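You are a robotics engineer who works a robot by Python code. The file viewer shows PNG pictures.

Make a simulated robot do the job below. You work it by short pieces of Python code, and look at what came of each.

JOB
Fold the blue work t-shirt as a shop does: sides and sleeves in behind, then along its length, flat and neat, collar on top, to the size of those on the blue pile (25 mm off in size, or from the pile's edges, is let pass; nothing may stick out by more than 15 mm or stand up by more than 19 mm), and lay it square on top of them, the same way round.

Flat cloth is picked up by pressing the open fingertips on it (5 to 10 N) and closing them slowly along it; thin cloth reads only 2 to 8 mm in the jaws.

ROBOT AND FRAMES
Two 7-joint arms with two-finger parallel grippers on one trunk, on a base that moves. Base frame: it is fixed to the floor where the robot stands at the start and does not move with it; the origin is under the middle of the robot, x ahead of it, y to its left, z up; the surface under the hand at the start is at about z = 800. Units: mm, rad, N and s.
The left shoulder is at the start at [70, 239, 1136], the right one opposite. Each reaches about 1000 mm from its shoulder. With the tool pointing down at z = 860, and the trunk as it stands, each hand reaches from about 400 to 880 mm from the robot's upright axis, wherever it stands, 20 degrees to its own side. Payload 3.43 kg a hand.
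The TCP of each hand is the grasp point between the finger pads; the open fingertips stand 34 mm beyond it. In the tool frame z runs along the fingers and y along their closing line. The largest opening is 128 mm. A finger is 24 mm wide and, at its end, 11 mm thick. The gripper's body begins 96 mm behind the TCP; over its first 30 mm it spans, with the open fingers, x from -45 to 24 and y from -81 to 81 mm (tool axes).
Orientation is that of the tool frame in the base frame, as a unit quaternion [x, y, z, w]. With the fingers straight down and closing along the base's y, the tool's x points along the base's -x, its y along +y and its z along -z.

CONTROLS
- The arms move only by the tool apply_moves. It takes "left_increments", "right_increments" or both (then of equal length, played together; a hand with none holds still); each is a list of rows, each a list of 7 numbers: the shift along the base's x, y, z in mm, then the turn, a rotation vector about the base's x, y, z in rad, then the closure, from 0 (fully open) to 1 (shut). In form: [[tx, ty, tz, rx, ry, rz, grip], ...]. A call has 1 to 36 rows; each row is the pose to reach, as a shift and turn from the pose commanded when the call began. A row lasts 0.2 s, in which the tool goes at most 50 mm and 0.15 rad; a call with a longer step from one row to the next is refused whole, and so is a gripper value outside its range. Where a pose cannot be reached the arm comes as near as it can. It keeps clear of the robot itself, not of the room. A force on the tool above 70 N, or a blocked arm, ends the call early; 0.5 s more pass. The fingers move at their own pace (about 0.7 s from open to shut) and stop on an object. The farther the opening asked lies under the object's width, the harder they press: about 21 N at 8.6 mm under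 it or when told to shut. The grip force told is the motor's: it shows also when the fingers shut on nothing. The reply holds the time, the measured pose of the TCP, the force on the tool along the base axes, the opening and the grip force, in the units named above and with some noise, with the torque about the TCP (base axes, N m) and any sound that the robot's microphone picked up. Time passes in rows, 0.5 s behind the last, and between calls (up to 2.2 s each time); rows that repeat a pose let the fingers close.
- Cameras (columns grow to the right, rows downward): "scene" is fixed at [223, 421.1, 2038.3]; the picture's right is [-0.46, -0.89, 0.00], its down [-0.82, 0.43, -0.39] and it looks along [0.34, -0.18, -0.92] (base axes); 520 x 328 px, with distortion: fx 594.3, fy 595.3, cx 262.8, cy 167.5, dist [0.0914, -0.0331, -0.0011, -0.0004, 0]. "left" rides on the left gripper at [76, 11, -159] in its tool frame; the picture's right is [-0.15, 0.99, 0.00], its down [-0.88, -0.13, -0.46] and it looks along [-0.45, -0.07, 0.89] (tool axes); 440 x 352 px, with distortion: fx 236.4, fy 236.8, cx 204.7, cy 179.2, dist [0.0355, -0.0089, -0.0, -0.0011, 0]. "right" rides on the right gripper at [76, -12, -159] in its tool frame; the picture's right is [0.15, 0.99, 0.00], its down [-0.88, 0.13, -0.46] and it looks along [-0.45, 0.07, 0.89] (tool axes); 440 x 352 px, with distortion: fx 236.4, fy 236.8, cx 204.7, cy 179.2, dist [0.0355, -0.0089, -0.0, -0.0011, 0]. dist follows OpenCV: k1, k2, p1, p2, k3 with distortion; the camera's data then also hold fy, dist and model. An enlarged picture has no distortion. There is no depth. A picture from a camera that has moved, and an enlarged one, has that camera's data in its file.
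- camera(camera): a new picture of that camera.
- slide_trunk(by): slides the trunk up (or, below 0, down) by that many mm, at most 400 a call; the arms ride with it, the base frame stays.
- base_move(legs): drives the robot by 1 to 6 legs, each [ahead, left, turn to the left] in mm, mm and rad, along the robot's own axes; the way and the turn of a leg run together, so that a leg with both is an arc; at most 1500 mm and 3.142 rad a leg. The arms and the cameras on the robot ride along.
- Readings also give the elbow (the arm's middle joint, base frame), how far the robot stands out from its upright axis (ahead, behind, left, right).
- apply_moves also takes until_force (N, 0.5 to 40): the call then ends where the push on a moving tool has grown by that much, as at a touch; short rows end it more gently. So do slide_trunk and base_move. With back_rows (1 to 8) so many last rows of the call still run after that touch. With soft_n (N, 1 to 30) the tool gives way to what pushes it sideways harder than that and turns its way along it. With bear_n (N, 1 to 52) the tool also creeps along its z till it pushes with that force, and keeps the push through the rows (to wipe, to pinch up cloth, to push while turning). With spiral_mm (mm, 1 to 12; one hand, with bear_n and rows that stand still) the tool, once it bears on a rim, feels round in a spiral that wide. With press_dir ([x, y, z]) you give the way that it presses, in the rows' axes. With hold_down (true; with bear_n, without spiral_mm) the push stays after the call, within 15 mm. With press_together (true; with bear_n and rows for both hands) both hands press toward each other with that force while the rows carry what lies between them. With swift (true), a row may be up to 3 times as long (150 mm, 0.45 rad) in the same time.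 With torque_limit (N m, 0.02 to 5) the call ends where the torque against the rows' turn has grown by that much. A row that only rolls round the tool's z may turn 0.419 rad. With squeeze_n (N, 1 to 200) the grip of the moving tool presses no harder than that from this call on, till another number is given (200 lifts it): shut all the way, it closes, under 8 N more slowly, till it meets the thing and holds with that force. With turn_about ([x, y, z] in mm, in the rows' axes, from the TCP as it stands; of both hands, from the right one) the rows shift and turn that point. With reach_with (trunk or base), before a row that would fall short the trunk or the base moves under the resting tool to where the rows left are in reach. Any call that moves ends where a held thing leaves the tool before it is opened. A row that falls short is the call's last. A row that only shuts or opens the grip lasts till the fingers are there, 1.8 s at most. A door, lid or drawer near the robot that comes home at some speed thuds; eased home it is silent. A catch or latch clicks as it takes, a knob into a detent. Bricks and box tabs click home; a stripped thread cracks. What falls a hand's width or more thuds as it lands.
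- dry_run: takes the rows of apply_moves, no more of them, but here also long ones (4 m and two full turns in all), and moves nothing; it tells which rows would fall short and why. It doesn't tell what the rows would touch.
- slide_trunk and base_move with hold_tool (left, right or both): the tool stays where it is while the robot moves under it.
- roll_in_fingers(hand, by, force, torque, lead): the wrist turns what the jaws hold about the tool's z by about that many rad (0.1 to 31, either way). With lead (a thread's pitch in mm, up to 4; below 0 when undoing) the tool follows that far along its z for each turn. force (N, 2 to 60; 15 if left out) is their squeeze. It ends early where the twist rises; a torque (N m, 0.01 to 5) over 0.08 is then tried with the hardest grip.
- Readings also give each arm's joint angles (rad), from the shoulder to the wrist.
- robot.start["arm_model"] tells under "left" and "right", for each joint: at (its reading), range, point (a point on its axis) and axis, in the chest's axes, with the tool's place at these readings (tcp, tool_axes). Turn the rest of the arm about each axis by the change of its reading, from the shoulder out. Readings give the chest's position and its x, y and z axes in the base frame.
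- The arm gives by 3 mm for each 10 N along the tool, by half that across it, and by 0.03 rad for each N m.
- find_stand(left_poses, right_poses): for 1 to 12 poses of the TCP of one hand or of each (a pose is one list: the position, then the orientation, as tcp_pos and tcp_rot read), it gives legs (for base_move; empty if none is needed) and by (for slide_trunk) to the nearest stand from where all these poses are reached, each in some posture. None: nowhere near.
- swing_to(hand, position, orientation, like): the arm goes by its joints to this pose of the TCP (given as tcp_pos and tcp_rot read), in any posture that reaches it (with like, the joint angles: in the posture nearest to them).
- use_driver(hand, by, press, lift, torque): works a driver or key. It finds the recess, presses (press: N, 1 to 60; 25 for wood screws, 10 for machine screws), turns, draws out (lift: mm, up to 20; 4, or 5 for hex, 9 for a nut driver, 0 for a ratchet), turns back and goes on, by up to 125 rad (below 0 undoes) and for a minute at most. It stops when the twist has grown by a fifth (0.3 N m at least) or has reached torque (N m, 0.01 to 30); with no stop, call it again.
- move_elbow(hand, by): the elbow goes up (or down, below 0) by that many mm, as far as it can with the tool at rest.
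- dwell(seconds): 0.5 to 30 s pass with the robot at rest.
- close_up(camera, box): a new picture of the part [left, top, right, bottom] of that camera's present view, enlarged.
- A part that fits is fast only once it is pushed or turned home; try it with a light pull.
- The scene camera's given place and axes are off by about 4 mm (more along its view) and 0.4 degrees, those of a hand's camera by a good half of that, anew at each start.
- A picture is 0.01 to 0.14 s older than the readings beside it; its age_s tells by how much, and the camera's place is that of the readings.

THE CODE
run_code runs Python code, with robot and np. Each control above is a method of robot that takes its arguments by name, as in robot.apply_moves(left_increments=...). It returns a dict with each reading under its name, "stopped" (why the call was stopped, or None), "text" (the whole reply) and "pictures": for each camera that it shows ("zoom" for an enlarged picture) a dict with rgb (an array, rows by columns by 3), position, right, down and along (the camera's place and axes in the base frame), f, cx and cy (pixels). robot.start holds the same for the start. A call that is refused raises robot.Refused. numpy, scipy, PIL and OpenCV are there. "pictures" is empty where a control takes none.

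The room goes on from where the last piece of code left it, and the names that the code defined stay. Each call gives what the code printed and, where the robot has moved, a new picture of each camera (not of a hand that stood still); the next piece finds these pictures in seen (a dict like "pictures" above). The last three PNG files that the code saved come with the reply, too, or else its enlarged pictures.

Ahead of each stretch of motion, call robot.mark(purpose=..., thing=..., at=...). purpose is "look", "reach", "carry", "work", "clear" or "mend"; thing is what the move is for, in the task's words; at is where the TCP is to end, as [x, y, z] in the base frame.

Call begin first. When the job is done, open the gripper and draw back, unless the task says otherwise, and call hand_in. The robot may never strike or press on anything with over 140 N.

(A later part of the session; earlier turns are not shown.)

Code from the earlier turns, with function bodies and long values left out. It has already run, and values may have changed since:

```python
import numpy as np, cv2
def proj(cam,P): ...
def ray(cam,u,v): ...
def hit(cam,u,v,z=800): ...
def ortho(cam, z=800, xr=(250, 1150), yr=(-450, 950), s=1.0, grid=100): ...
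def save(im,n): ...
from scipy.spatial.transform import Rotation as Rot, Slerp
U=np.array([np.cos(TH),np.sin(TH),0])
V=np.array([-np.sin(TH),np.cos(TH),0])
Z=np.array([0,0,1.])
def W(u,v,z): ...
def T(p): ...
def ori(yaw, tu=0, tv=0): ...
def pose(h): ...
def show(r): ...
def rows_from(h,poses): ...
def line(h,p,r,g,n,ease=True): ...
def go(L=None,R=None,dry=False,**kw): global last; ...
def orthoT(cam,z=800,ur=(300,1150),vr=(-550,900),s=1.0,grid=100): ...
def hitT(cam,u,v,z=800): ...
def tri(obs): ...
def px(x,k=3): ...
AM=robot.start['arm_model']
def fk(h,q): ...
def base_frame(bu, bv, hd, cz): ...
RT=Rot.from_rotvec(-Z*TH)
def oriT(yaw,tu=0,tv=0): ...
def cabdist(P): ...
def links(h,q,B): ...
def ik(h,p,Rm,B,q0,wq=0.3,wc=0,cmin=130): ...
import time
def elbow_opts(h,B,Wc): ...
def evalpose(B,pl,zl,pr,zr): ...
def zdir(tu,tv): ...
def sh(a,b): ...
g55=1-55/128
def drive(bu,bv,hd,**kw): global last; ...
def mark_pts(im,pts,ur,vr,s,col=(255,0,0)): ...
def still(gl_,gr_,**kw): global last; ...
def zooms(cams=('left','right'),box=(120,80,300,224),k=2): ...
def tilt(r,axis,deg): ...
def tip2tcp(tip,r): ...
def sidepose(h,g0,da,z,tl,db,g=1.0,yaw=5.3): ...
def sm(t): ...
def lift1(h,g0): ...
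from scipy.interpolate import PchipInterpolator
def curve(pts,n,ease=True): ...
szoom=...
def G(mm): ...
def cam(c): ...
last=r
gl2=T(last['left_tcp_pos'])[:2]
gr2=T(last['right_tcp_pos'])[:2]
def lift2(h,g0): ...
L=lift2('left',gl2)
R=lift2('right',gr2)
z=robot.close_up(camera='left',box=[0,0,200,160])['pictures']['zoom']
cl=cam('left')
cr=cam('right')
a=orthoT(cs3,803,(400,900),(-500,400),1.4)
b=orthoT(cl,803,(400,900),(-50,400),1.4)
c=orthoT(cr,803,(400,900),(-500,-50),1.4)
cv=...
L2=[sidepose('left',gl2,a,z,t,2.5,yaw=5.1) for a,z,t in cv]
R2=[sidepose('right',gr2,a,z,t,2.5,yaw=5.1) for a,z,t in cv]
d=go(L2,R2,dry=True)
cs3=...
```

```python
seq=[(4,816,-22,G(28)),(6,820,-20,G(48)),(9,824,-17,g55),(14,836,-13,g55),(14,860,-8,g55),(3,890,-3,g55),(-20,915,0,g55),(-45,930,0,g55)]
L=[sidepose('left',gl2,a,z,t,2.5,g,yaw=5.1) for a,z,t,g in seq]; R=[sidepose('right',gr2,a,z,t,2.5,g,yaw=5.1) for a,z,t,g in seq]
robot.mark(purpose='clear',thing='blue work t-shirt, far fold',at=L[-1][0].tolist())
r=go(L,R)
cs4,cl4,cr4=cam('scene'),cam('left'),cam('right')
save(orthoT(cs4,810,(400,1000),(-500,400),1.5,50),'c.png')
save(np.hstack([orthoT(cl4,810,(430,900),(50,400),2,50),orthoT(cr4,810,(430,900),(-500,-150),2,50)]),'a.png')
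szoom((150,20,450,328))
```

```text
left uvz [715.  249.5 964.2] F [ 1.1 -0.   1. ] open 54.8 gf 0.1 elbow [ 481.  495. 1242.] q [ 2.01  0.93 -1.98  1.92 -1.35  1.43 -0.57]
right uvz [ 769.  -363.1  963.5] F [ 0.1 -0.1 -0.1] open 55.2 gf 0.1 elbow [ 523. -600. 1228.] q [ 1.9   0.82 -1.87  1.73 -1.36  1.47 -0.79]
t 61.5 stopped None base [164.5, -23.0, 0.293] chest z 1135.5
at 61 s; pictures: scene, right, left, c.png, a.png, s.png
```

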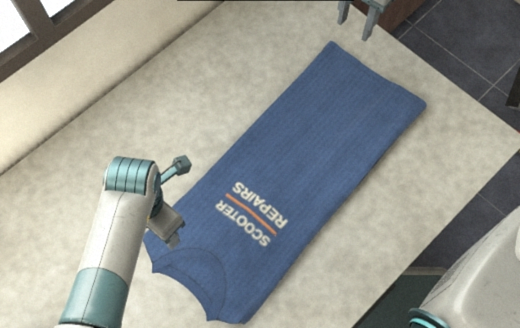

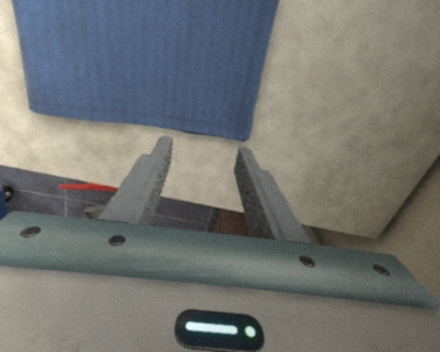

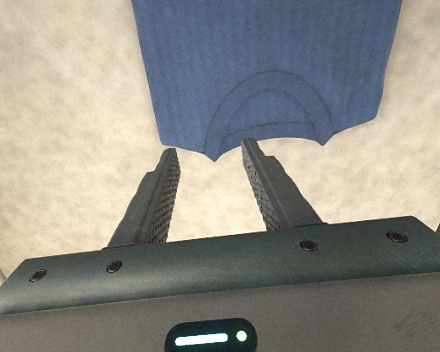

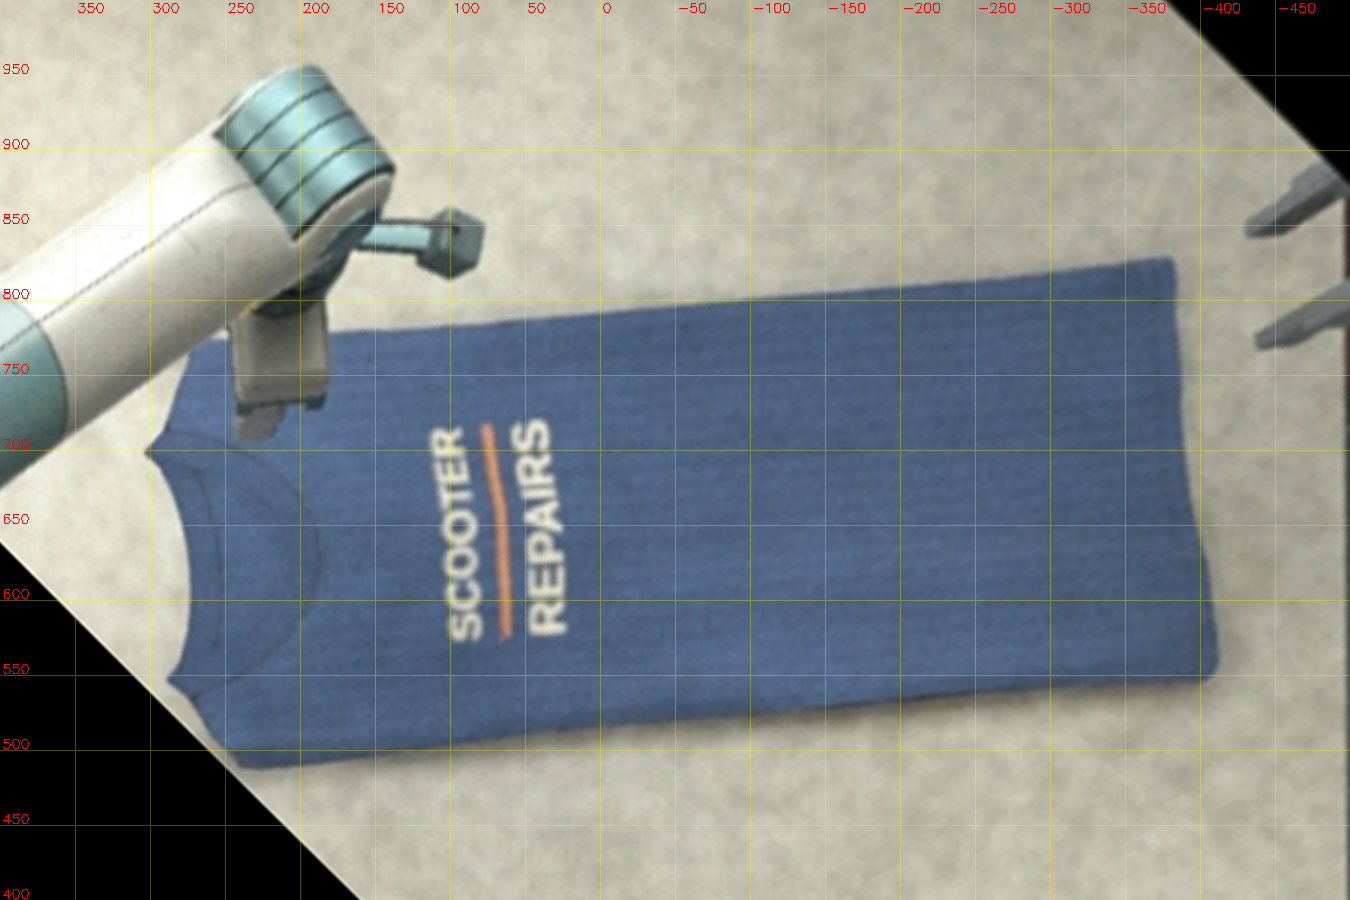

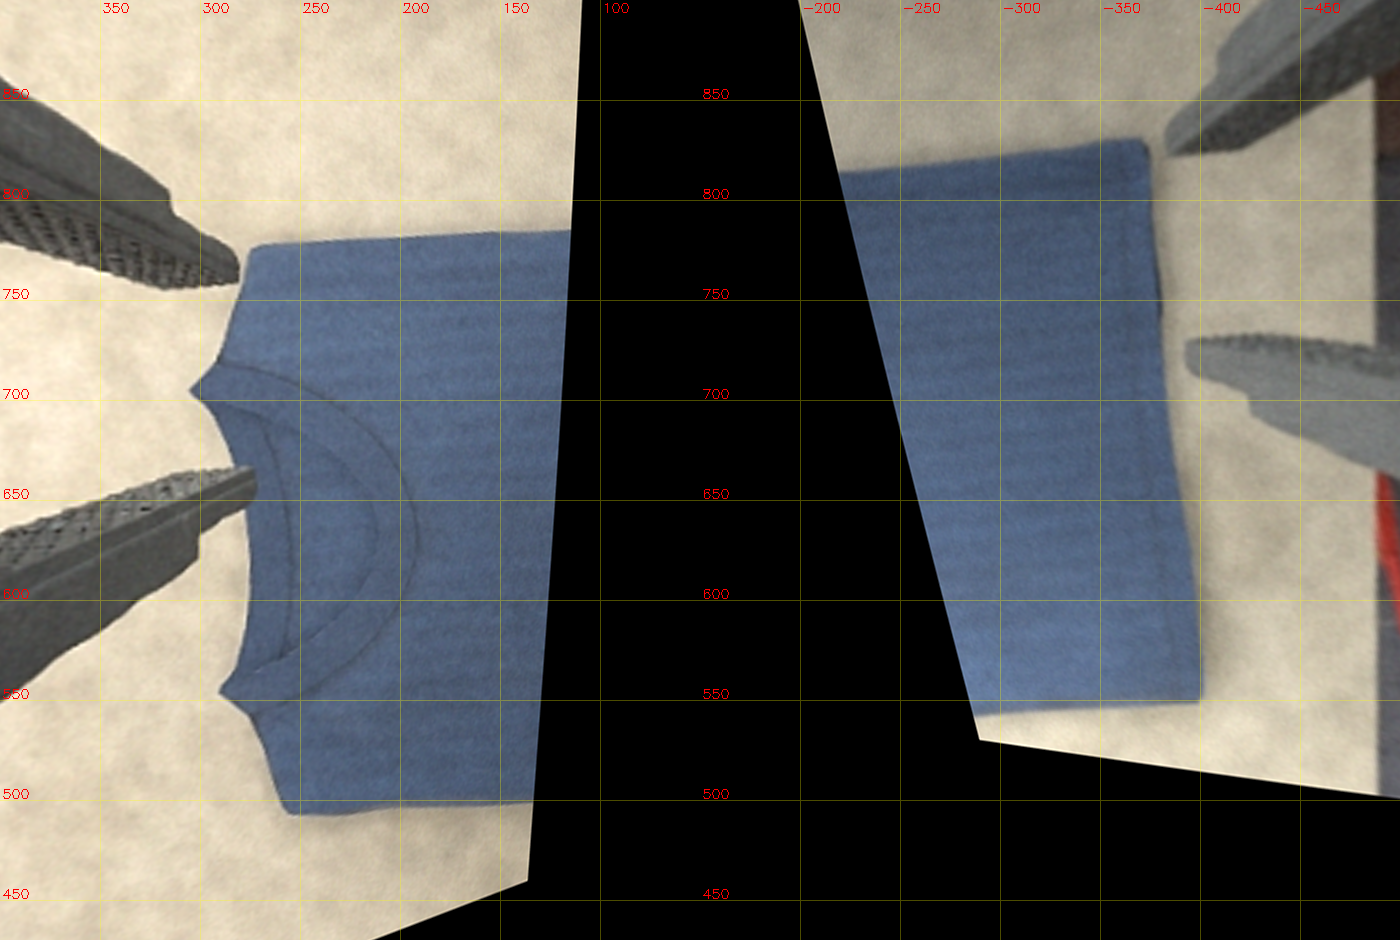

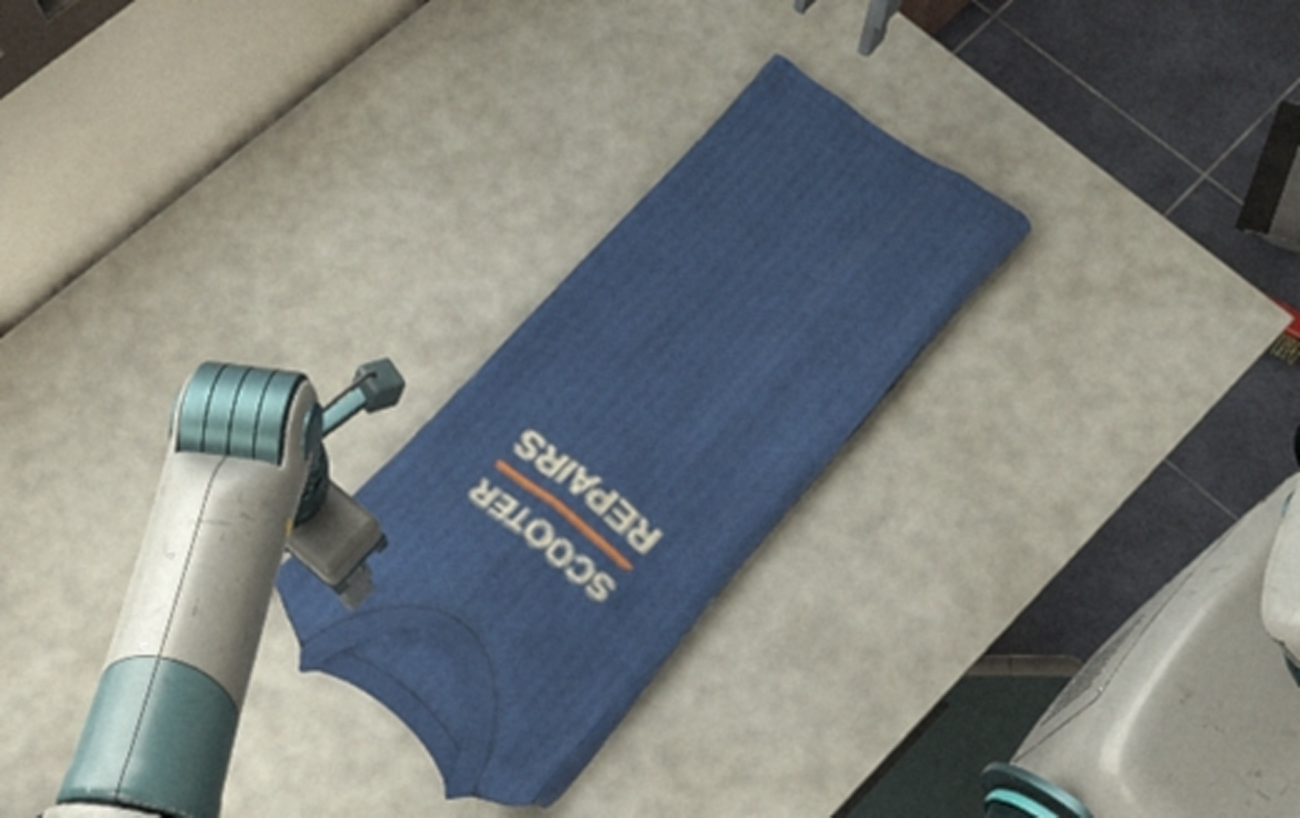

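```python
def zd2(fold_dir,lat,fw):
    # fold_dir: unit vector (table frame) along the fold line from right hand to left hand; lat: lean along it; fw: lean about it toward the collar
    e=np.array([*fold_dir,0.]); n=np.array([e[1],-e[0],0.])
    z=np.array([0,0,-1.])*np.cos(np.radians(lat))
    z=z*np.cos(np.radians(fw))+n*np.cos(np.radians(lat))*np.sin(np.radians(fw))
    return z+e*np.sin(np.radians(lat))
def evalnat(B,tl,zl,tr,zr):
    res=[]
    for h,p,z in(('left',tl,zl),('right',tr,zr)):
        Wc=np.array(p)-270*z
        o=elbow_opts(h,B,Wc)
        if o is None: return None
        ok,P,E,q,fa=o
        ok=ok&(fa@z>np.cos(1.9))&(q[:,2]<-1.2)
        if ok.sum()<2: return None
        Gp=np.linspace(Wc,np.array(p)-135*z,4)
        P=np.concatenate([P,np.repeat(Gp[None],len(P),0)],1)
        res.append((P[ok],E[ok],q[ok]))
    cl=cabdist(res[0][0]).min(1)
    return cl.min()-65,cl.max()-65
e=(0,1)
for latL,latR in [(20,20),(25,35),(30,30),(35,35),(35,45),(45,45)]:
    best=[]
    for bu in (150,190):
     for bv in range(-200,150,25):
      for hd in (20,28,35,42,50,58,65):
        for cz in (1150,1225,1300,1400):
            B=base_frame(bu,bv,hd,cz)
            rs=[evalnat(B,(u,747,z),zd2(e,latL,fw),(u,557,z),zd2(e,latR,fw)) for u,z,fw in[(445,838,10),(620,1000,30),(790,1150,50)]]
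            if any(r is None for r in rs): continue
            best.append((round(min(r[0] for r in rs)),round(min(r[1] for r in rs)),bu,bv,hd,cz))
    best.sort(key=lambda x:-x[0]); print(latL,latR,len(best),best[:6])
```

```text
20 20 210 [(-39, -25, 190, -50, 50, 1400), (-49, -34, 190, 0, 58, 1400), (-50, -40, 190, -25, 50, 1400), (-51, -40, 190, -50, 50, 1300), (-53, -44, 190, -50, 50, 1225), (-58, -47, 150, -25, 42, 1400)]
25 35 294 [(-15, -2, 190, -75, 50, 1400), (-22, -9, 150, -75, 42, 1400), (-27, -17, 190, -75, 50, 1300), (-27, -16, 190, -50, 50, 1400), (-30, -23, 190, -75, 50, 1225), (-34, -24, 150, -75, 42, 1300)]
30 30 273 [(-3, 10, 190, -75, 50, 1400), (-13, 4, 190, -25, 58, 1400), (-14, -4, 190, -75, 50, 1300), (-14, -2, 190, -50, 50, 1400), (-18, -10, 190, -75, 50, 1225), (-21, -11, 150, -75, 42, 1300)]
35 35 301 [(10, 21, 190, -75, 50, 1400), (9, 17, 190, -100, 50, 1300), (5, 12, 190, -100, 50, 1225), (3, 14, 150, -75, 42, 1400), (2, 13, 150, -100, 42, 1300), (0, 17, 190, -25, 58, 1400)]
35 45 346 [(10, 21, 190, -75, 50, 1400), (9, 17, 190, -100, 50, 1300), (7, 14, 190, -125, 42, 1225), (6, 14, 190, -125, 42, 1150), (5, 12, 190, -100, 50, 1225), (3, 14, 150, -75, 42, 1400)]
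45 45 324 [(36, 47, 190, -75, 50, 1400), (32, 44, 190, -100, 50, 1300), (29, 39, 190, -125, 42, 1225), (28, 41, 150, -75, 42, 1400), (27, 35, 190, -125, 42, 1150), (27, 36, 190, -100, 50, 1225)]
at 61 s; pictures: none, as the robot has not moved
```

```python
def evaldown(B,tl,zl,tr,zr):
    res=[]
    for h,p,z in(('left',tl,zl),('right',tr,zr)):
        Wc=np.array(p)-270*z
        o=elbow_opts(h,B,Wc)
        if o is None: return None
        ok,P,E,q,fa=o
        ok=ok&(fa@z>np.cos(1.92))&((np.abs(q[:,2])<1.3) if h=='left' else (q[:,2]<-1.2))
        if ok.sum()<1: return None
        Gp=np.linspace(Wc,np.array(p)-135*z,4)
        P=np.concatenate([P,np.repeat(Gp[None],len(P),0)],1)
        res.append((P[ok],E[ok],q[ok]))
    cl=cabdist(res[0][0]).min(1)-65
    dd=np.linalg.norm(res[0][0][:,None,:,None]-res[1][0][None,:,None,:],axis=-1).min((2,3)).min(1)-125
    sc=np.minimum(cl,dd); i=sc.argmax()
    return sc[i],int((sc>15).sum()),res[0][1][i].round().tolist(),res[0][2][i].round(2).tolist()
for latL,latR in [(0,20),(15,35),(25,25),(25,45),(35,35),(35,45),(45,45)]:
    best=[]
    for bu in (150,190):
     for bv in range(-100,300,25):
      for hd in (0,10,20,28,35,42,50):
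        for cz in (1225,1300,1375,1450):
            B=base_frame(bu,bv,hd,cz)
            rs=[evaldown(B,(u,747,z),zd2(e,latL,fw),(u,557,z),zd2(e,latR,fw)) for u,z,fw in[(445,838,5),(620,1000,30),(790,1150,50)]]
            if any(r is None for r in rs): continue
            best.append((round(min(r[0] for r in rs)),bu,bv,hd,cz,[r[1] for r in rs],rs[0][2:]))
    best.sort(key=lambda x:-x[0]); print(latL,latR,len(best)); [print('   ',b) for b in best[:3]]
```

```text
0 20 406
    (15, 190, 25, 50, 1450, [1, 3, 13], ([262.0, 452.0, 1151.0], [0.8, -0.05, 0.39]))
    (15, 190, 50, 50, 1450, [0, 3, 7], ([261.0, 450.0, 1132.0], [0.73, -0.09, 0.37]))
    (14, 190, 75, 50, 1450, [0, 2, 5], ([259.0, 450.0, 1117.0], [0.67, -0.12, 0.34]))
15 35 542
    (39, 190, -25, 50, 1450, [5, 7, 13], ([240.0, 394.0, 1131.0], [0.73, -0.02, 0.21]))
    (37, 150, 25, 50, 1450, [5, 6, 10], ([234.0, 397.0, 1125.0], [0.7, -0.15, 0.29]))
    (37, 190, 0, 50, 1450, [4, 6, 11], ([235.0, 396.0, 1114.0], [0.67, -0.05, 0.19]))
25 25 457
    (27, 190, -50, 50, 1450, [3, 7, 8], ([154.0, 439.0, 1146.0], [0.75, 0.24, -0.64]))
    (24, 150, 25, 50, 1450, [2, 4, 9], ([144.0, 443.0, 1103.0], [0.62, 0.08, -0.4]))
    (24, 190, -25, 50, 1450, [3, 5, 9], ([153.0, 433.0, 1120.0], [0.67, 0.2, -0.48]))
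25 45 593
    (54, 190, -50, 50, 1450, [13, 12, 12], ([216.0, 368.0, 1117.0], [0.68, 0.02, 0.03]))
    (52, 150, 0, 50, 1450, [8, 7, 9], ([209.0, 373.0, 1110.0], [0.65, -0.11, 0.11]))
    (52, 150, 100, 50, 1450, [4, 4, 3], ([208.0, 372.0, 1076.0], [0.45, -0.26, 0.12]))
35 35 491
    (32, 190, -75, 50, 1450, [5, 6, 9], ([144.0, 455.0, 1187.0], [0.87, 0.32, -1.19]))
    (31, 150, -50, 42, 1450, [6, 7, 10], ([124.0, 475.0, 1158.0], [0.74, 0.4, -0.94]))
    (31, 150, -25, 42, 1450, [5, 6, 10], ([117.0, 473.0, 1131.0], [0.65, 0.36, -0.77]))
35 45 554
    (53, 150, -75, 42, 1450, [9, 10, 15], ([147.0, 416.0, 1133.0], [0.69, 0.3, -0.57]))
    (53, 190, -75, 50, 1450, [9, 10, 12], ([156.0, 404.0, 1138.0], [0.73, 0.22, -0.66]))
    (52, 150, -25, 50, 1450, [10, 10, 9], ([142.0, 417.0, 1119.0], [0.68, 0.12, -0.57]))
45 45 520
    (9, 150, -100, 42, 1225, [0, 0, 0], ([99.0, 483.0, 1001.0], [0.91, 0.56, -0.9]))
    (9, 150, -100, 42, 1300, [0, 0, 0], ([103.0, 463.0, 1047.0], [0.83, 0.51, -0.91]))
    (9, 150, -100, 42, 1375, [0, 0, 0], ([123.0, 420.0, 1077.0], [0.72, 0.39, -0.74]))
at 61 s; pictures: none, as the robot has not moved
```

```python
def Bnow():
    C=np.array(last['chest axes']).T; 
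    return T(last['chest position']),RT.as_matrix()@C
def jac(h,q,B):
    m=AM[h]; Rm=np.eye(3); t=np.zeros(3); ps=[];axs=[]
    for i in range(7):
        p=np.array(m['point'][i]); ax=np.array(m['axis'][i]); ax=ax/np.linalg.norm(ax)
        ps.append(Rm@p+t); axs.append(Rm@ax)
        Ri=Rot.from_rotvec(ax*(q[i]-m['at'][i])).as_matrix(); t=t+Rm@(p-Ri@p); Rm=Rm@Ri
    tcp=Rm@np.array(m['tcp'])+t; R_=Rm@np.array(m['tool_axes']).T
    J=np.array([np.r_[B[1]@np.cross(a,tcp-p),300*(B[1]@a)] for a,p in zip(axs,ps)]).T
    return B[1]@tcp+B[0],B[1]@R_,J
def dik(h,q,B,p,Rm,it=12):
    rg=np.array(AM[h]['range']); lo=rg[:,0]+0.03; hi=rg[:,1]-0.03; q=np.array(q,float)
    for k in range(it):
        tp,tr,J=jac(h,q,B); e=np.r_[p-tp,300*Rot.from_matrix(Rm@tr.T).as_rotvec()]
        if np.linalg.norm(e)<0.2: break
        free=np.ones(7,bool)
        for _ in range(3):
            Jf=J*free; dq=Jf.T@np.linalg.solve(Jf@Jf.T+25*np.eye(6),e)
            bad=((q<=lo+1e-6)&(dq<0))|((q>=hi-1e-6)&(dq>0))
            if not bad.any(): break
            free&=~bad
        s=np.abs(dq).max(); dq*=min(1,0.2/max(s,1e-9)); q=np.clip(q+dq,lo,hi)
    tp,tr,J=jac(h,q,B); e=np.r_[p-tp,300*Rot.from_matrix(Rm@tr.T).as_rotvec()]
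    return q,np.linalg.norm(e)
def simpath(h,q,B,poses):
    out=[]
    for p,r,g in poses:
        q,e=dik(h,q,B,T(p),(RT*r).as_matrix()); out.append((q.copy(),e))
    return out
B=Bnow()
print(simpath('left',[2.22,1.03,-1.9,2.15,-0.82,1.74,-0.37],B,L2)[-1][0].round(2),'real [1.69 0.66 -2.01 1.28 -1.12 1.58 -0.96]')
print(simpath('right',[2.05,0.95,-1.76,1.98,-0.92,1.88,-0.58],B,R2)[-1][0].round(2),'real [1.61 0.47 -1.91 1. -1.21 1.71 -1.17]')
print(simpath('left',[1.69,0.66,-2.01,1.28,-1.12,1.58,-0.96],B,L)[-1][0].round(2),last['left_joint angles'])
print(simpath('right',[1.61,0.47,-1.91,1.,-1.21,1.71,-1.17],B,R)[-1][0].round(2),last['right_joint angles'])
```

```text
[ 1.68  0.65 -2.02  1.26 -1.11  1.58 -0.97] real [1.69 0.66 -2.01 1.28 -1.12 1.58 -0.96]
[ 1.59  0.46 -1.87  0.97 -1.23  1.72 -1.18] real [1.61 0.47 -1.91 1. -1.21 1.71 -1.17]
[ 2.    0.93 -1.99  1.9  -1.35  1.42 -0.58] [2.007, 0.932, -1.984, 1.915, -1.351, 1.431, -0.571]
[ 1.88  0.8  -1.86  1.72 -1.37  1.48 -0.79] [1.895, 0.815, -1.873, 1.733, -1.365, 1.47, -0.787]
at 61 s; pictures: none, as the robot has not moved
```

```python
EL,ER=96.,-90.
def cpose(h,c,psi,lat,fw,g=1.0,spread=0.):
    # c: middle of fold line at fingertip height (table frame); psi: heading of the collar (deg, table frame)
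    sg=1 if h=='left' else -1
    r=Rot.from_rotvec(Z*np.radians(psi))*Rot.from_rotvec(-V*np.radians(fw))*Rot.from_rotvec(U*np.radians(lat))*ori(90*sg)
    e=Rot.from_rotvec(Z*np.radians(psi)).apply(V)
    tip=W(*c)+e*((EL if h=='left' else ER)+sg*spread)
    return (tip2tcp(tip,r),r,g)
def armpts(h,q,B):
    P,S,ax=links(h,q,B)
    A=np.vstack([np.linspace(P[1],P[3],9),np.linspace(P[3],P[5],8)[1:],np.linspace(P[5],P[7]-100*ax[:,2],4)[1:]])
    return A,P,ax
def qmarg(h,q):
    rg=np.array(AM[h]['range']); return np.minimum(q-rg[:,0],rg[:,1]-q).min()
def runplan(B,qL,qR,Lp,Rp,verbose=False):
    out=[]
    for l,r_ in zip(Lp,Rp):
        qL,eL=dik('left',qL,B,T(l[0]),(RT*l[1]).as_matrix(),25); qR,eR=dik('right',qR,B,T(r_[0]),(RT*r_[1]).as_matrix(),25)
        A,PL,_=armpts('left',qL,B); A2,PR,_=armpts('right',qR,B)
        cab=cabdist(A).min()-65; dd=np.linalg.norm(A[:,None]-A2[None],axis=-1).min()-125
        out.append((cab,dd,qmarg('left',qL),qmarg('right',qR),max(eL,eR),min(A[:,2].min(),A2[:,2].min())))
        if verbose: print('cab %4.0f arms %4.0f err %4.1f/%4.1f'%(cab,dd,eL,eR),'L',qL.round(2),PL[3].round(),'R',qR.round(2),PR[3].round())
    return np.array(out),qL,qR
lay=[(850,1175,60),(770,1115,52),(680,1035,40),(580,935,26),(500,870,14),(445,840,8)]
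def laypath(latL,latR,lay=lay):
    return [cpose('left',(u,657,z),0,latL,fw) for u,z,fw in lay],[cpose('right',(u,657,z),0,latR,fw) for u,z,fw in lay]
t0=time.time()
res={}
for latL,latR in [(20,40),(28,45)]:
  Lp,Rp=laypath(latL,latR); best=[]
  for bu in (150,185):
    for bv in (-50,0,50,100):
      for hd in (35,42,50,58):
        for cz in (1380,1450):
          B=base_frame(bu,bv,hd,cz)
          for q3 in (-0.6,0.0,0.6):
            # go backwards from the final pose
            o,ql,qr=runplan(B,np.array([0.6,0.0,q3,1.6,0,1.2,-2.0]),np.array([1.1,0.1,-1.7,1.4,-2.0,1.3,-0.8]),Lp[::-1],Rp[::-1])
            if o[:,4].max()<2: best.append((round(min(o[:,0].min(),o[:,1].min())),round(o[:,0].min()),round(o[:,1].min()),round(o[:,2].min(),2),round(o[:,3].min(),2),bu,bv,hd,cz,q3))
  best.sort(key=lambda x:-x[0]); print(latL,latR,len(best)); [print('  ',b) for b in best[:10]]
print(time.time()-t0)
```

```text
20 40 30
   (-1, 47, -1, np.float64(0.03), np.float64(0.03), 150, -50, 35, 1450, -0.6)
   (-6, 56, -6, np.float64(0.03), np.float64(0.03), 150, -50, 35, 1450, 0.0)
   (-6, 57, -6, np.float64(0.03), np.float64(0.03), 185, -50, 42, 1450, 0.0)
   (-11, 44, -11, np.float64(0.03), np.float64(0.03), 150, 0, 35, 1450, -0.6)
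   (-11, 54, -11, np.float64(0.03), np.float64(0.03), 150, 0, 35, 1450, 0.0)
   (-12, 61, -12, np.float64(0.03), np.float64(0.03), 150, -50, 35, 1450, 0.6)
   (-12, 61, -12, np.float64(0.03), np.float64(0.03), 185, -50, 42, 1450, 0.6)
   (-14, 49, -14, np.float64(0.03), np.float64(0.03), 150, 0, 35, 1380, -0.6)
   (-15, 52, -15, np.float64(0.03), np.float64(0.03), 150, -50, 35, 1380, -0.6)
   (-22, 60, -22, np.float64(0.03), np.float64(0.03), 150, 0, 35, 1450, 0.6)
28 45 18
   (5, 58, 5, np.float64(0.03), np.float64(0.03), 150, -50, 35, 1450, -0.6)
   (-3, 62, -3, np.float64(0.03), np.float64(0.03), 150, -50, 42, 1380, -0.6)
   (-5, 62, -5, np.float64(0.03), np.float64(0.03), 150, -50, 35, 1380, -0.6)
   (-5, 66, -5, np.float64(0.03), np.float64(0.03), 150, -50, 35, 1450, 0.0)
   (-6, 61, -6, np.float64(0.03), np.float64(0.03), 150, 0, 35, 1380, -0.6)
   (-14, 71, -14, np.float64(0.03), np.float64(0.03), 150, -50, 35, 1450, 0.6)
   (-17, 65, -17, np.float64(0.03), np.float64(0.03), 185, -50, 42, 1380, -0.6)
   (-21, 67, -21, np.float64(0.03), np.float64(0.03), 150, -50, 42, 1380, 0.0)
   (-28, 64, -28, np.float64(0.03), np.float64(0.03), 185, -50, 35, 1380, -0.6)
   (-29, 67, -29, np.float64(0.03), np.float64(0.03), 150, 0, 35, 1380, 0.0)
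27.684245824813843
at 61 s; pictures: none, as the robot has not moved
```

```python
Lp,Rp=laypath(25,42)
for bb in [(150,-50,35,1450),(185,-50,42,1450)]:
    B=base_frame(*bb); print(bb)
    o,ql,qr=runplan(B,np.array([0.6,0.0,-0.3,1.6,0,1.2,-2.0]),np.array([1.1,0.1,-1.7,1.4,-2.0,1.3,-0.8]),Lp[::-1],Rp[::-1],True)
```

```text
(150, -50, 35, 1450)
cab   59 arms    0 err  0.0/ 0.0 L [ 0.56 -0.03  0.65  1.15  2.74  1.15 -2.71] [ 271.  332. 1103.] R [ 0.77 -0.3  -1.56  0.82 -2.83  0.63  0.55] [ 481.   78. 1163.]
cab   85 arms    6 err  0.0/ 0.1 L [ 0.62 -0.06  0.65  1.13  2.77  1.13 -2.68] [ 295.  334. 1119.] R [ 0.87 -0.24 -1.64  0.9  -2.83  0.68  0.59] [ 521.   78. 1186.]
cab  116 arms   -0 err  0.0/ 0.0 L [ 0.74 -0.14  0.75  1.16  2.83  1.1  -2.73] [ 339.  328. 1151.] R [ 1.06 -0.18 -1.79  1.03 -2.83  0.79  0.69] [ 576.   84. 1241.]
cab  166 arms   -3 err  0.0/ 0.0 L [ 0.94 -0.24  0.96  1.13  2.83  1.02 -2.82] [ 402.  323. 1220.] R [ 1.25 -0.1  -1.85  1.13 -2.83  0.88  0.64] [ 627.   80. 1310.]
cab  209 arms   20 err  0.0/ 0.0 L [ 1.14 -0.28  1.17  0.97  2.83  0.86 -2.88] [ 436.  332. 1288.] R [ 1.4  -0.06 -1.94  1.1  -2.83  0.86  0.61] [ 652.   76. 1368.]
cab  224 arms   63 err  0.0/ 0.0 L [ 1.26 -0.21  1.22  0.65  2.82  0.64 -2.79] [ 436.  370. 1334.] R [ 1.48 -0.04 -2.    0.99 -2.83  0.76  0.56] [ 663.   73. 1401.]
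(185, -50, 42, 1450)
cab   60 arms   -3 err  0.0/ 0.0 L [ 0.57 -0.09  0.58  1.12  2.74  1.13 -2.74] [ 279.  329. 1107.] R [ 0.94 -0.22 -1.92  1.   -2.83  0.69  1.07] [ 558.  125. 1201.]
cab   87 arms    2 err  0.0/ 0.0 L [ 0.63 -0.12  0.58  1.11  2.77  1.12 -2.71] [ 302.  331. 1123.] R [ 1.02 -0.16 -1.93  1.08 -2.83  0.76  1.04] [ 592.  123. 1224.]
cab  119 arms   -5 err  0.0/ 0.2 L [ 0.74 -0.21  0.7   1.14  2.83  1.09 -2.76] [ 346.  325. 1155.] R [ 1.16 -0.09 -1.96  1.21 -2.83  0.9   0.98] [ 636.  123. 1271.]
cab  168 arms   -6 err  0.0/ 0.0 L [ 0.94 -0.32  0.92  1.11  2.83  1.02 -2.85] [ 408.  321. 1224.] R [ 1.34 -0.   -2.    1.32 -2.82  1.01  0.88] [ 683.  115. 1342.]
cab  211 arms   18 err  0.1/ 0.0 L [ 1.14 -0.37  1.14  0.95  2.83  0.86 -2.91] [ 441.  331. 1291.] R [ 1.47  0.06 -2.04  1.32 -2.83  1.02  0.78] [ 710.  103. 1395.]
cab  227 arms   61 err  0.0/ 0.0 L [ 1.26 -0.3   1.2   0.63  2.82  0.64 -2.82] [ 439.  368. 1336.] R [ 1.58  0.09 -2.13  1.25 -2.83  0.93  0.75] [ 722.   93. 1438.]
at 61 s; pictures: none, as the robot has not moved
```

```python
RAD=np.r_[np.linspace(65,70,9),np.linspace(62,50,7),[50,48,48]]
def runplan(B,qL,qR,Lp,Rp,verbose=False):
    out=[]
    for l,r_ in zip(Lp,Rp):
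        qL,eL=dik('left',qL,B,T(l[0]),(RT*l[1]).as_matrix(),25); qR,eR=dik('right',qR,B,T(r_[0]),(RT*r_[1]).as_matrix(),25)
        A,PL,_=armpts('left',qL,B); A2,PR,_=armpts('right',qR,B)
        cab=(cabdist(A)-RAD).min(); dd=(np.linalg.norm(A[:,None]-A2[None],axis=-1)-RAD[:,None]-RAD[None]).min()
        out.append((cab,dd,qmarg('left',qL),qmarg('right',qR),max(eL,eR),min(A[:,2].min(),A2[:,2].min())))
        if verbose: print('cab %4.0f arms %4.0f err %4.1f/%4.1f'%(cab,dd,eL,eR),'L',qL.round(2),PL[3].round(),'R',qR.round(2),PR[3].round())
    return np.array(out),qL,qR
lay=[(840,1172,55),(770,1115,48),(680,1035,38),(580,935,24),(500,870,11),(445,840,3)]
t0=time.time()
for latL,latR in [(25,40),(35,45)]:
  Lp,Rp=laypath(latL,latR,lay); best=[]
  for bu in (185,):
    for bv in (-125,-90,-50,0):
      for hd in (35,42,50):
        for cz in (1300,1380,1450):
          B=base_frame(bu,bv,hd,cz)
          for q0 in ([0.7,0.4,-0.6,1.3,-2.6,1.3,-0.5],[1.0,0.6,-1.3,1.3,-2.1,1.2,-0.8],[1.4,0.6,-2.0,1.3,-1.6,1.0,-1.0]):
            o,ql,qr=runplan(B,np.array(q0),np.array([1.1,0.1,-1.7,1.4,-2.0,1.3,0.3]),Lp[::-1],Rp[::-1])
            if o[:,4].max()<2: best.append((round(min(o[:,0].min(),o[:,1].min()+10)),round(o[:,0].min()),round(o[:,1].min()),float(round(o[:,2].min(),2)),float(round(o[:,3].min(),2)),bu,bv,hd,cz,q0[2]))
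  best.sort(key=lambda x:-x[0]); print(latL,latR,len(best)); [print('  ',b) for b in best[:10]]
print(time.time()-t0)
```

```text
25 40 54
   (10, 10, 106, 0.35, 0.14, 185, -90, 42, 1380, -0.6)
   (5, 5, 106, 0.28, 0.03, 185, -50, 42, 1450, -0.6)
   (2, 2, 106, 0.37, 0.14, 185, -90, 42, 1380, -1.3)
   (0, 0, 106, 0.37, 0.14, 185, -90, 42, 1380, -2.0)
   (-1, -1, 106, 0.4, 0.22, 185, -90, 42, 1300, -0.6)
   (-4, -4, 106, 0.29, 0.03, 185, -50, 35, 1450, -0.6)
   (-8, -8, 106, 0.43, 0.07, 185, -90, 35, 1300, -0.6)
   (-8, -8, 106, 0.32, 0.1, 185, -50, 42, 1380, -0.6)
   (-8, -8, 106, 0.48, 0.03, 185, -50, 42, 1450, -1.3)
   (-8, -8, 106, 0.21, 0.19, 185, -50, 50, 1300, -0.6)
35 45 45
   (45, 45, 78, 0.1, 0.03, 185, -90, 42, 1450, -0.6)
   (38, 38, 78, 0.3, 0.03, 185, -90, 42, 1450, -2.0)
   (37, 37, 78, 0.25, 0.03, 185, -90, 42, 1450, -1.3)
   (32, 32, 78, 0.14, 0.03, 185, -90, 42, 1380, -0.6)
   (23, 23, 78, 0.11, 0.06, 185, -90, 35, 1380, -0.6)
   (22, 22, 78, 0.32, 0.03, 185, -90, 42, 1380, -1.3)
   (21, 21, 78, 0.19, 0.15, 185, -90, 42, 1300, -0.6)
   (20, 20, 78, 0.3, 0.03, 185, -90, 42, 1380, -2.0)
   (18, 18, 78, 0.03, 0.03, 185, -50, 35, 1450, -0.6)
   (15, 15, 78, 0.06, 0.03, 185, -50, 42, 1380, -0.6)
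8.310863256454468
at 61 s; pictures: none, as the robot has not moved
```

```python
EL,ER=88.,-94.
C0=np.array([662.,-64.]); PS0=94.8
def interp_poses(p0,r0,p1,r1,n,g=1.):
    sl=Slerp([0,1],Rot.concatenate([r0,r1])); return [(p0+(p1-p0)*sm(i/n),sl(sm(i/n)),g) for i in range(1,n+1)]
def fkpose(h,q,B):
    tp,tr,_=jac(h,q,B); return W(*tp),RT.inv()*Rot.from_matrix(tr)
def keypath(keys,n):
    # keys rows: u,v,z,psi,latL,latR,fw
    K=np.array(keys,float); w=np.array([1,1,1,4,3,3,4.]); d=np.r_[0,np.cumsum(np.linalg.norm(np.diff(K,axis=0)*w,axis=1))]; d/=d[-1]
    f=PchipInterpolator(d,K); S=[f(sm(i/n)) for i in range(1,n+1)]
    return [cpose('left',s[:3],s[3],s[4],s[6]) for s in S],[cpose('right',s[:3],s[3],s[5],s[6]) for s in S]
def rep(name,o): print('%-8s cab %4.0f arms %4.0f qmL %.2f qmR %.2f err %.1f'%(name,o[:,0].min(),o[:,1].min(),o[:,2].min(),o[:,3].min(),o[:,4].max()))
def full(b1,b2,lat0=(18,26),lat1=(38,46),verbose=False,fw0=55,u0=840):
    qL=np.array(last['left_joint angles']);qR=np.array(last['right_joint angles'])
    B=base_frame(*b1)
    pl=cpose('left',(*C0,900),PS0,lat0[0],0); pr=cpose('right',(*C0,900),PS0,lat0[1],0)
    Lp=interp_poses(*fkpose('left',qL,B),pl[0],pl[1],10); Rp=interp_poses(*fkpose('right',qR,B),pr[0],pr[1],10)
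    o,qL,qR=runplan(B,qL,qR,Lp,Rp,verbose); rep('hover',o)
    Lp,Rp=keypath([(*C0,900,PS0,*lat0,0),(*C0,808,PS0,*lat0,0)],2); o,qL,qR=runplan(B,qL,qR,Lp,Rp,verbose); rep('down',o)
    top=(641,186,1190,PS0,*lat0,0)
    Lp,Rp=keypath([(*C0,808,PS0,*lat0,0),(645,140,1060,PS0,*lat0,0),top],6); o,qL,qR=runplan(B,qL,qR,Lp,Rp,verbose); rep('lift',o)
    B2=base_frame(b2[0],b2[1],b2[2],b1[3]); c=B2[1]@B[1].T@(np.array(top[:3])-B[0])+B2[0]; ps=PS0+b2[2]-b1[2]
    B2=base_frame(*b2)
    k0=(*c,ps,*lat0,0)
    Lp,Rp=keypath([k0,(700,520,1195,50,lat0[0]+5,lat0[1]+6,25),(u0,657,1172,0,lat0[0]+10,lat0[1]+12,fw0)],10); o,qL,qR=runplan(B2,qL,qR,Lp,Rp,verbose); rep('carry',o)
    l=np.linspace(0,1,6); la=[(lat0[0]+10+(lat1[0]-lat0[0]-10)*t,lat0[1]+12+(lat1[1]-lat0[1]-12)*t) for t in l]
    ks=[(u,657,z,0,*a,fw) for (u,z,fw),a in zip([(u0,1172,fw0)]+lay[1:],la)]
    Lp,Rp=keypath(ks,10); o,qL,qR=runplan(B2,qL,qR,Lp,Rp,verbose); rep('lay',o)
full((185,-90,22,1300),(185,-90,42,1440),verbose=True)
```

```text
cab   21 arms  349 err  0.0/ 0.0 L [ 1.99  0.88 -1.99  1.96 -1.36  1.41 -0.4 ] [ 296.  547. 1411.] R [ 1.87  0.81 -1.87  1.73 -1.35  1.45 -0.86] [ 729. -443. 1384.]
cab   45 arms  349 err  0.1/ 0.0 L [ 1.97  0.8  -2.01  2.01 -1.36  1.38 -0.18] [ 328.  533. 1414.] R [ 1.83  0.81 -1.86  1.73 -1.34  1.43 -0.96] [ 732. -440. 1373.]
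cab   88 arms  349 err  0.0/ 0.0 L [ 1.94  0.69 -2.02  2.05 -1.37  1.34  0.08] [ 371.  510. 1414.] R [ 1.78  0.8  -1.85  1.72 -1.32  1.41 -1.09] [ 736. -435. 1359.]
cab  145 arms  322 err  0.0/ 0.0 L [ 1.89  0.55 -2.02  2.06 -1.36  1.3   0.35] [ 420.  477. 1410.] R [ 1.73  0.78 -1.85  1.7  -1.3   1.39 -1.23] [ 741. -426. 1344.]
cab  209 arms  260 err  0.0/ 0.0 L [ 1.85  0.41 -2.02  2.04 -1.35  1.26  0.61] [ 469.  435. 1399.] R [ 1.67  0.75 -1.84  1.68 -1.27  1.39 -1.38] [ 746. -415. 1326.]
cab  268 arms  203 err  0.2/ 0.0 L [ 1.79  0.26 -2.02  1.98 -1.32  1.22  0.84] [ 510.  386. 1382.] R [ 1.62  0.72 -1.83  1.64 -1.25  1.39 -1.54] [ 751. -402. 1308.]
cab  314 arms  155 err  0.0/ 0.0 L [ 1.74  0.13 -2.02  1.91 -1.3   1.19  1.03] [ 541.  338. 1362.] R [ 1.57  0.69 -1.83  1.6  -1.24  1.39 -1.69] [ 755. -386. 1291.]
cab  348 arms  121 err  0.0/ 0.0 L [ 1.69  0.01 -2.02  1.82 -1.27  1.17  1.17] [ 562.  293. 1341.] R [ 1.52  0.65 -1.83  1.56 -1.22  1.4  -1.82] [ 758. -371. 1274.]
cab  372 arms  102 err  0.0/ 0.0 L [ 1.65 -0.08 -2.02  1.74 -1.24  1.16  1.28] [ 574.  256. 1322.] R [ 1.48  0.61 -1.82  1.52 -1.22  1.42 -1.94] [ 759. -357. 1260.]
cab  386 arms   92 err  0.0/ 0.0 L [ 1.62 -0.14 -2.03  1.67 -1.22  1.15  1.36] [ 581.  228. 1308.] R [ 1.46  0.59 -1.82  1.49 -1.21  1.43 -2.02] [ 759. -346. 1250.]
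hover    cab   21 arms   92 qmL 0.26 qmR 0.55 err 0.2
cab  390 arms   91 err  0.0/ 0.0 L [ 1.55 -0.16 -2.08  1.62 -1.27  1.11  1.34] [ 581.  221. 1276.] R [ 1.39  0.56 -1.84  1.43 -1.25  1.38 -2.06] [ 757. -337. 1224.]
cab  393 arms   90 err  0.0/ 0.0 L [ 1.47 -0.18 -2.13  1.55 -1.32  1.08  1.31] [ 579.  212. 1243.] R [ 1.32  0.53 -1.86  1.35 -1.27  1.34 -2.1 ] [ 752. -326. 1198.]
down     cab  390 arms   90 qmL 0.22 qmR 0.63 err 0.0
cab  370 arms   93 err  0.0/ 0.0 L [ 1.55 -0.08 -2.11  1.68 -1.3   1.09  1.31] [ 574.  258. 1278.] R [ 1.37  0.46 -1.83  1.35 -1.24  1.38 -2.04] [ 758. -295. 1215.]
cab  332 arms   96 err  0.1/ 0.1 L [ 1.67  0.07 -2.08  1.83 -1.25  1.13  1.28] [ 554.  318. 1329.] R [ 1.45  0.37 -1.79  1.31 -1.18  1.45 -1.97] [ 761. -251. 1244.]
cab  282 arms   96 err  0.2/ 0.1 L [ 1.8   0.22 -2.03  1.93 -1.16  1.21  1.2 ] [ 518.  373. 1384.] R [ 1.54  0.26 -1.74  1.23 -1.11  1.54 -1.92] [ 757. -204. 1282.]
cab  231 arms   95 err  0.1/ 0.1 L [ 1.92  0.35 -1.97  1.97 -1.05  1.32  1.12] [ 475.  412. 1433.] R [ 1.63  0.16 -1.69  1.11 -1.03  1.64 -1.89] [ 746. -161. 1324.]
cab  192 arms   91 err  0.1/ 0.1 L [ 2.03  0.43 -1.92  1.95 -0.94  1.45  1.04] [ 438.  431. 1472.] R [ 1.72  0.07 -1.65  0.97 -0.97  1.75 -1.89] [ 729. -126. 1364.]
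cab  174 arms   87 err  0.0/ 0.1 L [ 2.11  0.47 -1.88  1.91 -0.86  1.55  0.99] [ 416.  437. 1497.] R [ 1.79 -0.   -1.63  0.84 -0.94  1.84 -1.91] [ 712. -101. 1392.]
lift     cab  174 arms   87 qmL 0.33 qmR 0.16 err 0.2
cab   67 arms   95 err  0.0/ 0.0 L [ 1.9   0.42 -2.    1.88 -1.12  1.44  0.87] [ 264.  498. 1560.] R [ 1.6   0.06 -1.69  0.88 -1.02  1.62 -1.9 ] [ 709.   69. 1451.]
cab   76 arms   96 err  0.2/ 0.0 L [ 1.89  0.37 -2.02  1.74 -1.19  1.54  0.64] [ 282.  489. 1558.] R [ 1.59  0.1  -1.67  0.85 -1.01  1.54 -1.83] [ 723.   53. 1447.]
cab   90 arms   95 err  0.0/ 0.0 L [ 1.88  0.32 -2.04  1.6  -1.31  1.59  0.37] [ 302.  477. 1555.] R [ 1.58  0.18 -1.64  0.88 -1.    1.4  -1.72] [ 743.   28. 1442.]
cab  104 arms   94 err  0.0/ 0.1 L [ 1.87  0.27 -2.08  1.48 -1.47  1.58  0.1 ] [ 319.  467. 1550.] R [ 1.57  0.27 -1.64  0.99 -1.04  1.18 -1.54] [ 764.   -5. 1438.]
cab  111 arms   92 err  0.0/ 0.0 L [ 1.85  0.25 -2.11  1.38 -1.65  1.47 -0.15] [ 329.  462. 1543.] R [ 1.58  0.34 -1.69  1.13 -1.15  0.91 -1.29] [ 780.  -33. 1440.]
cab  109 arms   91 err  0.1/ 0.1 L [ 1.82  0.25 -2.14  1.28 -1.83  1.29 -0.34] [ 331.  465. 1529.] R [ 1.63  0.36 -1.83  1.26 -1.37  0.62 -0.89] [ 783.  -41. 1458.]
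cab  102 arms   90 err  0.0/ 0.0 L [ 1.77  0.26 -2.15  1.18 -1.99  1.05 -0.48] [ 329.  471. 1506.] R [ 1.71  0.29 -2.04  1.33 -1.91  0.45 -0.15] [ 769.  -18. 1485.]
cab   99 arms   88 err  0.0/ 0.0 L [ 1.69  0.27 -2.15  1.03 -2.11  0.76 -0.61] [ 329.  476. 1475.] R [ 1.62  0.23 -1.96  1.31 -2.4   0.65  0.29] [ 756.    8. 1451.]
cab  109 arms   87 err  0.1/ 0.0 L [ 1.6   0.24 -2.12  0.8  -2.07  0.47 -0.8 ] [ 340.  469. 1436.] R [ 1.56  0.12 -1.93  1.21 -2.6   0.83  0.45] [ 729.   45. 1424.]
cab  145 arms   86 err  0.0/ 0.1 L [ 1.47  0.15 -1.97  0.44 -1.55  0.29 -1.53] [ 367.  441. 1385.] R [ 1.51  0.02 -1.94  1.07 -2.67  0.93  0.51] [ 697.   79. 1405.]
carry    cab   67 arms   86 qmL 0.40 qmR 0.19 err 0.2
cab  115 arms   85 err  0.1/ 0.0 L [ 1.53  0.22 -2.17  0.64 -1.82  0.26 -1.1 ] [ 344.  464. 1405.] R [ 1.49  0.01 -1.93  1.1  -2.68  0.94  0.55] [ 695.   80. 1394.]
cab   89 arms   82 err  0.0/ 0.0 L [ 1.55  0.29 -2.22  0.8  -2.1   0.31 -0.81] [ 320.  483. 1413.] R [ 1.45 -0.   -1.92  1.14 -2.7   0.96  0.6 ] [ 689.   83. 1378.]
cab   68 arms   80 err  0.2/ 0.0 L [ 1.54  0.36 -2.22  0.93 -2.26  0.38 -0.7 ] [ 295.  499. 1410.] R [ 1.39 -0.03 -1.91  1.17 -2.72  0.97  0.66] [ 679.   86. 1355.]
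cab   55 arms   78 err  0.1/ 0.0 L [ 1.52  0.41 -2.25  1.02 -2.34  0.45 -0.66] [ 274.  510. 1402.] R [ 1.32 -0.05 -1.9   1.17 -2.74  0.96  0.73] [ 665.   90. 1328.]
cab   49 arms   76 err  0.0/ 0.0 L [ 1.49  0.44 -2.29  1.07 -2.37  0.5  -0.66] [ 261.  515. 1390.] R [ 1.25 -0.09 -1.89  1.14 -2.76  0.92  0.79] [ 646.   93. 1297.]
cab   47 arms   74 err  0.0/ 0.0 L [ 1.46  0.45 -2.34  1.08 -2.36  0.54 -0.69] [ 255.  515. 1375.] R [ 1.16 -0.12 -1.87  1.09 -2.78  0.85  0.84] [ 624.   94. 1265.]
cab   49 arms   72 err  0.0/ 0.0 L [ 1.42  0.44 -2.4   1.08 -2.32  0.58 -0.74] [ 254.  513. 1361.] R [ 1.08 -0.16 -1.86  1.02 -2.79  0.76  0.88] [ 601.   93. 1237.]
cab   51 arms   70 err  0.0/ 0.0 L [ 1.39  0.43 -2.45  1.07 -2.28  0.63 -0.8 ] [ 255.  509. 1346.] R [ 1.01 -0.19 -1.84  0.95 -2.79  0.67  0.92] [ 578.   91. 1213.]
cab   52 arms   68 err  0.0/ 0.0 L [ 1.36  0.43 -2.49  1.06 -2.26  0.67 -0.83] [ 253.  507. 1335.] R [ 0.95 -0.22 -1.82  0.9  -2.81  0.59  0.95] [ 557.   89. 1195.]
cab   52 arms   65 err  0.0/ 0.0 L [ 1.34  0.43 -2.52  1.07 -2.26  0.71 -0.84] [ 251.  506. 1327.] R [ 0.9  -0.25 -1.8   0.85 -2.82  0.53  0.98] [ 540.   87. 1182.]
lay      cab   47 arms   65 qmL 0.05 qmR 0.04 err 0.2
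at 61 s; pictures: none, as the robot has not moved
```

```python
def full(b1,b2,lat0=(18,26),lat1=(38,46),verbose=False,fw0=58,u0=830,top=(632,270,1185,88)):
    qL=np.array(last['left_joint angles']);qR=np.array(last['right_joint angles'])
    B=base_frame(*b1); R_={}
    pl=cpose('left',(*C0,900),PS0,lat0[0],0); pr=cpose('right',(*C0,900),PS0,lat0[1],0)
    Lp=interp_poses(*fkpose('left',qL,B),pl[0],pl[1],8); Rp=interp_poses(*fkpose('right',qR,B),pr[0],pr[1],8)
    o,qL,qR=runplan(B,qL,qR,Lp,Rp); R_['hover']=o[-1:]
    Lp,Rp=keypath([(*C0,900,PS0,*lat0,0),(*C0,808,PS0,*lat0,0)],2); o,qL,qR=runplan(B,qL,qR,Lp,Rp,verbose); R_['down']=o
    Lp,Rp=keypath([(*C0,808,PS0,*lat0,0),(641,186,1065,PS0,*lat0,0),(*top,*lat0,0)],6); o,qL,qR=runplan(B,qL,qR,Lp,Rp,verbose); R_['lift']=o
    B2=base_frame(b2[0],b2[1],b2[2],b1[3]); c=B2[1]@B[1].T@(np.array(top[:3])-B[0])+B2[0]; ps=top[3]+b2[2]-b1[2]
    B2=base_frame(*b2)
    k0=(*c,ps,*lat0,0)
    Lp,Rp=keypath([k0,(690,540,1190,50,lat0[0]+5,lat0[1]+6,25),(u0,657,1172,0,lat0[0]+12,lat0[1]+12,fw0)],10); o,qL,qR=runplan(B2,qL,qR,[cpose('left',c,ps,lat0[0],0)]+Lp,[cpose('right',c,ps,lat0[1],0)]+Rp,verbose); R_['carry']=o; q4=qL[3]
    l=np.linspace(0,1,6); la=[(lat0[0]+12+(lat1[0]-lat0[0]-12)*t,lat0[1]+12+(lat1[1]-lat0[1]-12)*t) for t in l]
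    ks=[(u,657,z,0,*a,fw) for (u,z,fw),a in zip([(u0,1172,fw0)]+lay[1:],la)]
    Lp,Rp=keypath(ks,8); o,qL,qR=runplan(B2,qL,qR,Lp,Rp,verbose); R_['lay']=o
    return R_,q4
for b1 in [(185,-20,15,1300),(185,-50,20,1300),(185,-30,20,1330)]:
    R_,q4=full(b1,(185,-90,42,1440)); print(b1); [rep(k,o) for k,o in R_.items()]
for b2 in [(185,-90,42,1400),(185,-90,42,1340),(185,-80,40,1440),(185,-90,45,1440),(200,-90,42,1440),(200,-100,42,1400),(160,-70,40,1440)]:
    R_,q4=full((185,-20,15,1300),b2); print(b2,'q4',q4.round(2)); [rep(k,R_[k]) for k in('carry','lay')]
```

```text
(185, -20, 15, 1300)
hover    cab  340 arms   82 qmL 0.23 qmR 0.54 err 0.0
down     cab  342 arms   79 qmL 0.19 qmR 0.59 err 0.0
lift     cab  109 arms   84 qmL 0.30 qmR 0.18 err 0.2
carry    cab   33 arms   78 qmL 0.37 qmR 0.13 err 0.1
lay      cab   49 arms   65 qmL 0.03 qmR 0.04 err 0.1
(185, -50, 20, 1300)
hover    cab  362 arms   89 qmL 0.21 qmR 0.57 err 0.0
down     cab  364 arms   87 qmL 0.17 qmR 0.62 err 0.0
lift     cab  103 arms   90 qmL 0.28 qmR 0.19 err 0.2
carry    cab   38 arms   78 qmL 0.37 qmR 0.13 err 0.1
lay      cab   49 arms   65 qmL 0.03 qmR 0.04 err 0.1
(185, -30, 20, 1330)
hover    cab  349 arms   87 qmL 0.16 qmR 0.61 err 0.0
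down     cab  351 arms   85 qmL 0.12 qmR 0.66 err 0.0
lift     cab  107 arms   89 qmL 0.24 qmR 0.27 err 0.2
carry    cab   43 arms   78 qmL 0.38 qmR 0.13 err 0.1
lay      cab   49 arms   65 qmL 0.03 qmR 0.04 err 0.1
(185, -90, 42, 1400) q4 0.7
carry    cab   38 arms   78 qmL 0.37 qmR 0.23 err 0.2
lay      cab   39 arms   65 qmL 0.08 qmR 0.08 err 0.1
(185, -90, 42, 1340) q4 0.76
carry    cab   47 arms   78 qmL 0.28 qmR 0.24 err 0.1
lay      cab   25 arms   65 qmL 0.16 qmR 0.16 err 0.2
(185, -80, 40, 1440) q4 0.77
carry    cab   23 arms   78 qmL 0.39 qmR 0.13 err 0.1
lay      cab   34 arms   65 qmL 0.03 qmR 0.04 err 0.2
(185, -90, 45, 1440) q4 0.44
carry    cab   34 arms   78 qmL 0.41 qmR 0.10 err 0.2
lay      cab   60 arms   65 qmL 0.03 qmR 0.03 err 0.2
(200, -90, 42, 1440) q4 0.74
carry    cab   33 arms   78 qmL 0.40 qmR 0.13 err 0.1
lay      cab   44 arms   65 qmL 0.03 qmR 0.03 err 0.2
(200, -100, 42, 1400) q4 0.74
carry    cab   48 arms   78 qmL 0.37 qmR 0.25 err 0.2
lay      cab   42 arms   65 qmL 0.09 qmR 0.10 err 0.2
(160, -70, 40, 1440) q4 0.65
carry    cab   13 arms   78 qmL 0.39 qmR 0.11 err 0.2
lay      cab   35 arms   65 qmL 0.03 qmR 0.04 err 0.1
at 61 s; pictures: none, as the robot has not moved
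```

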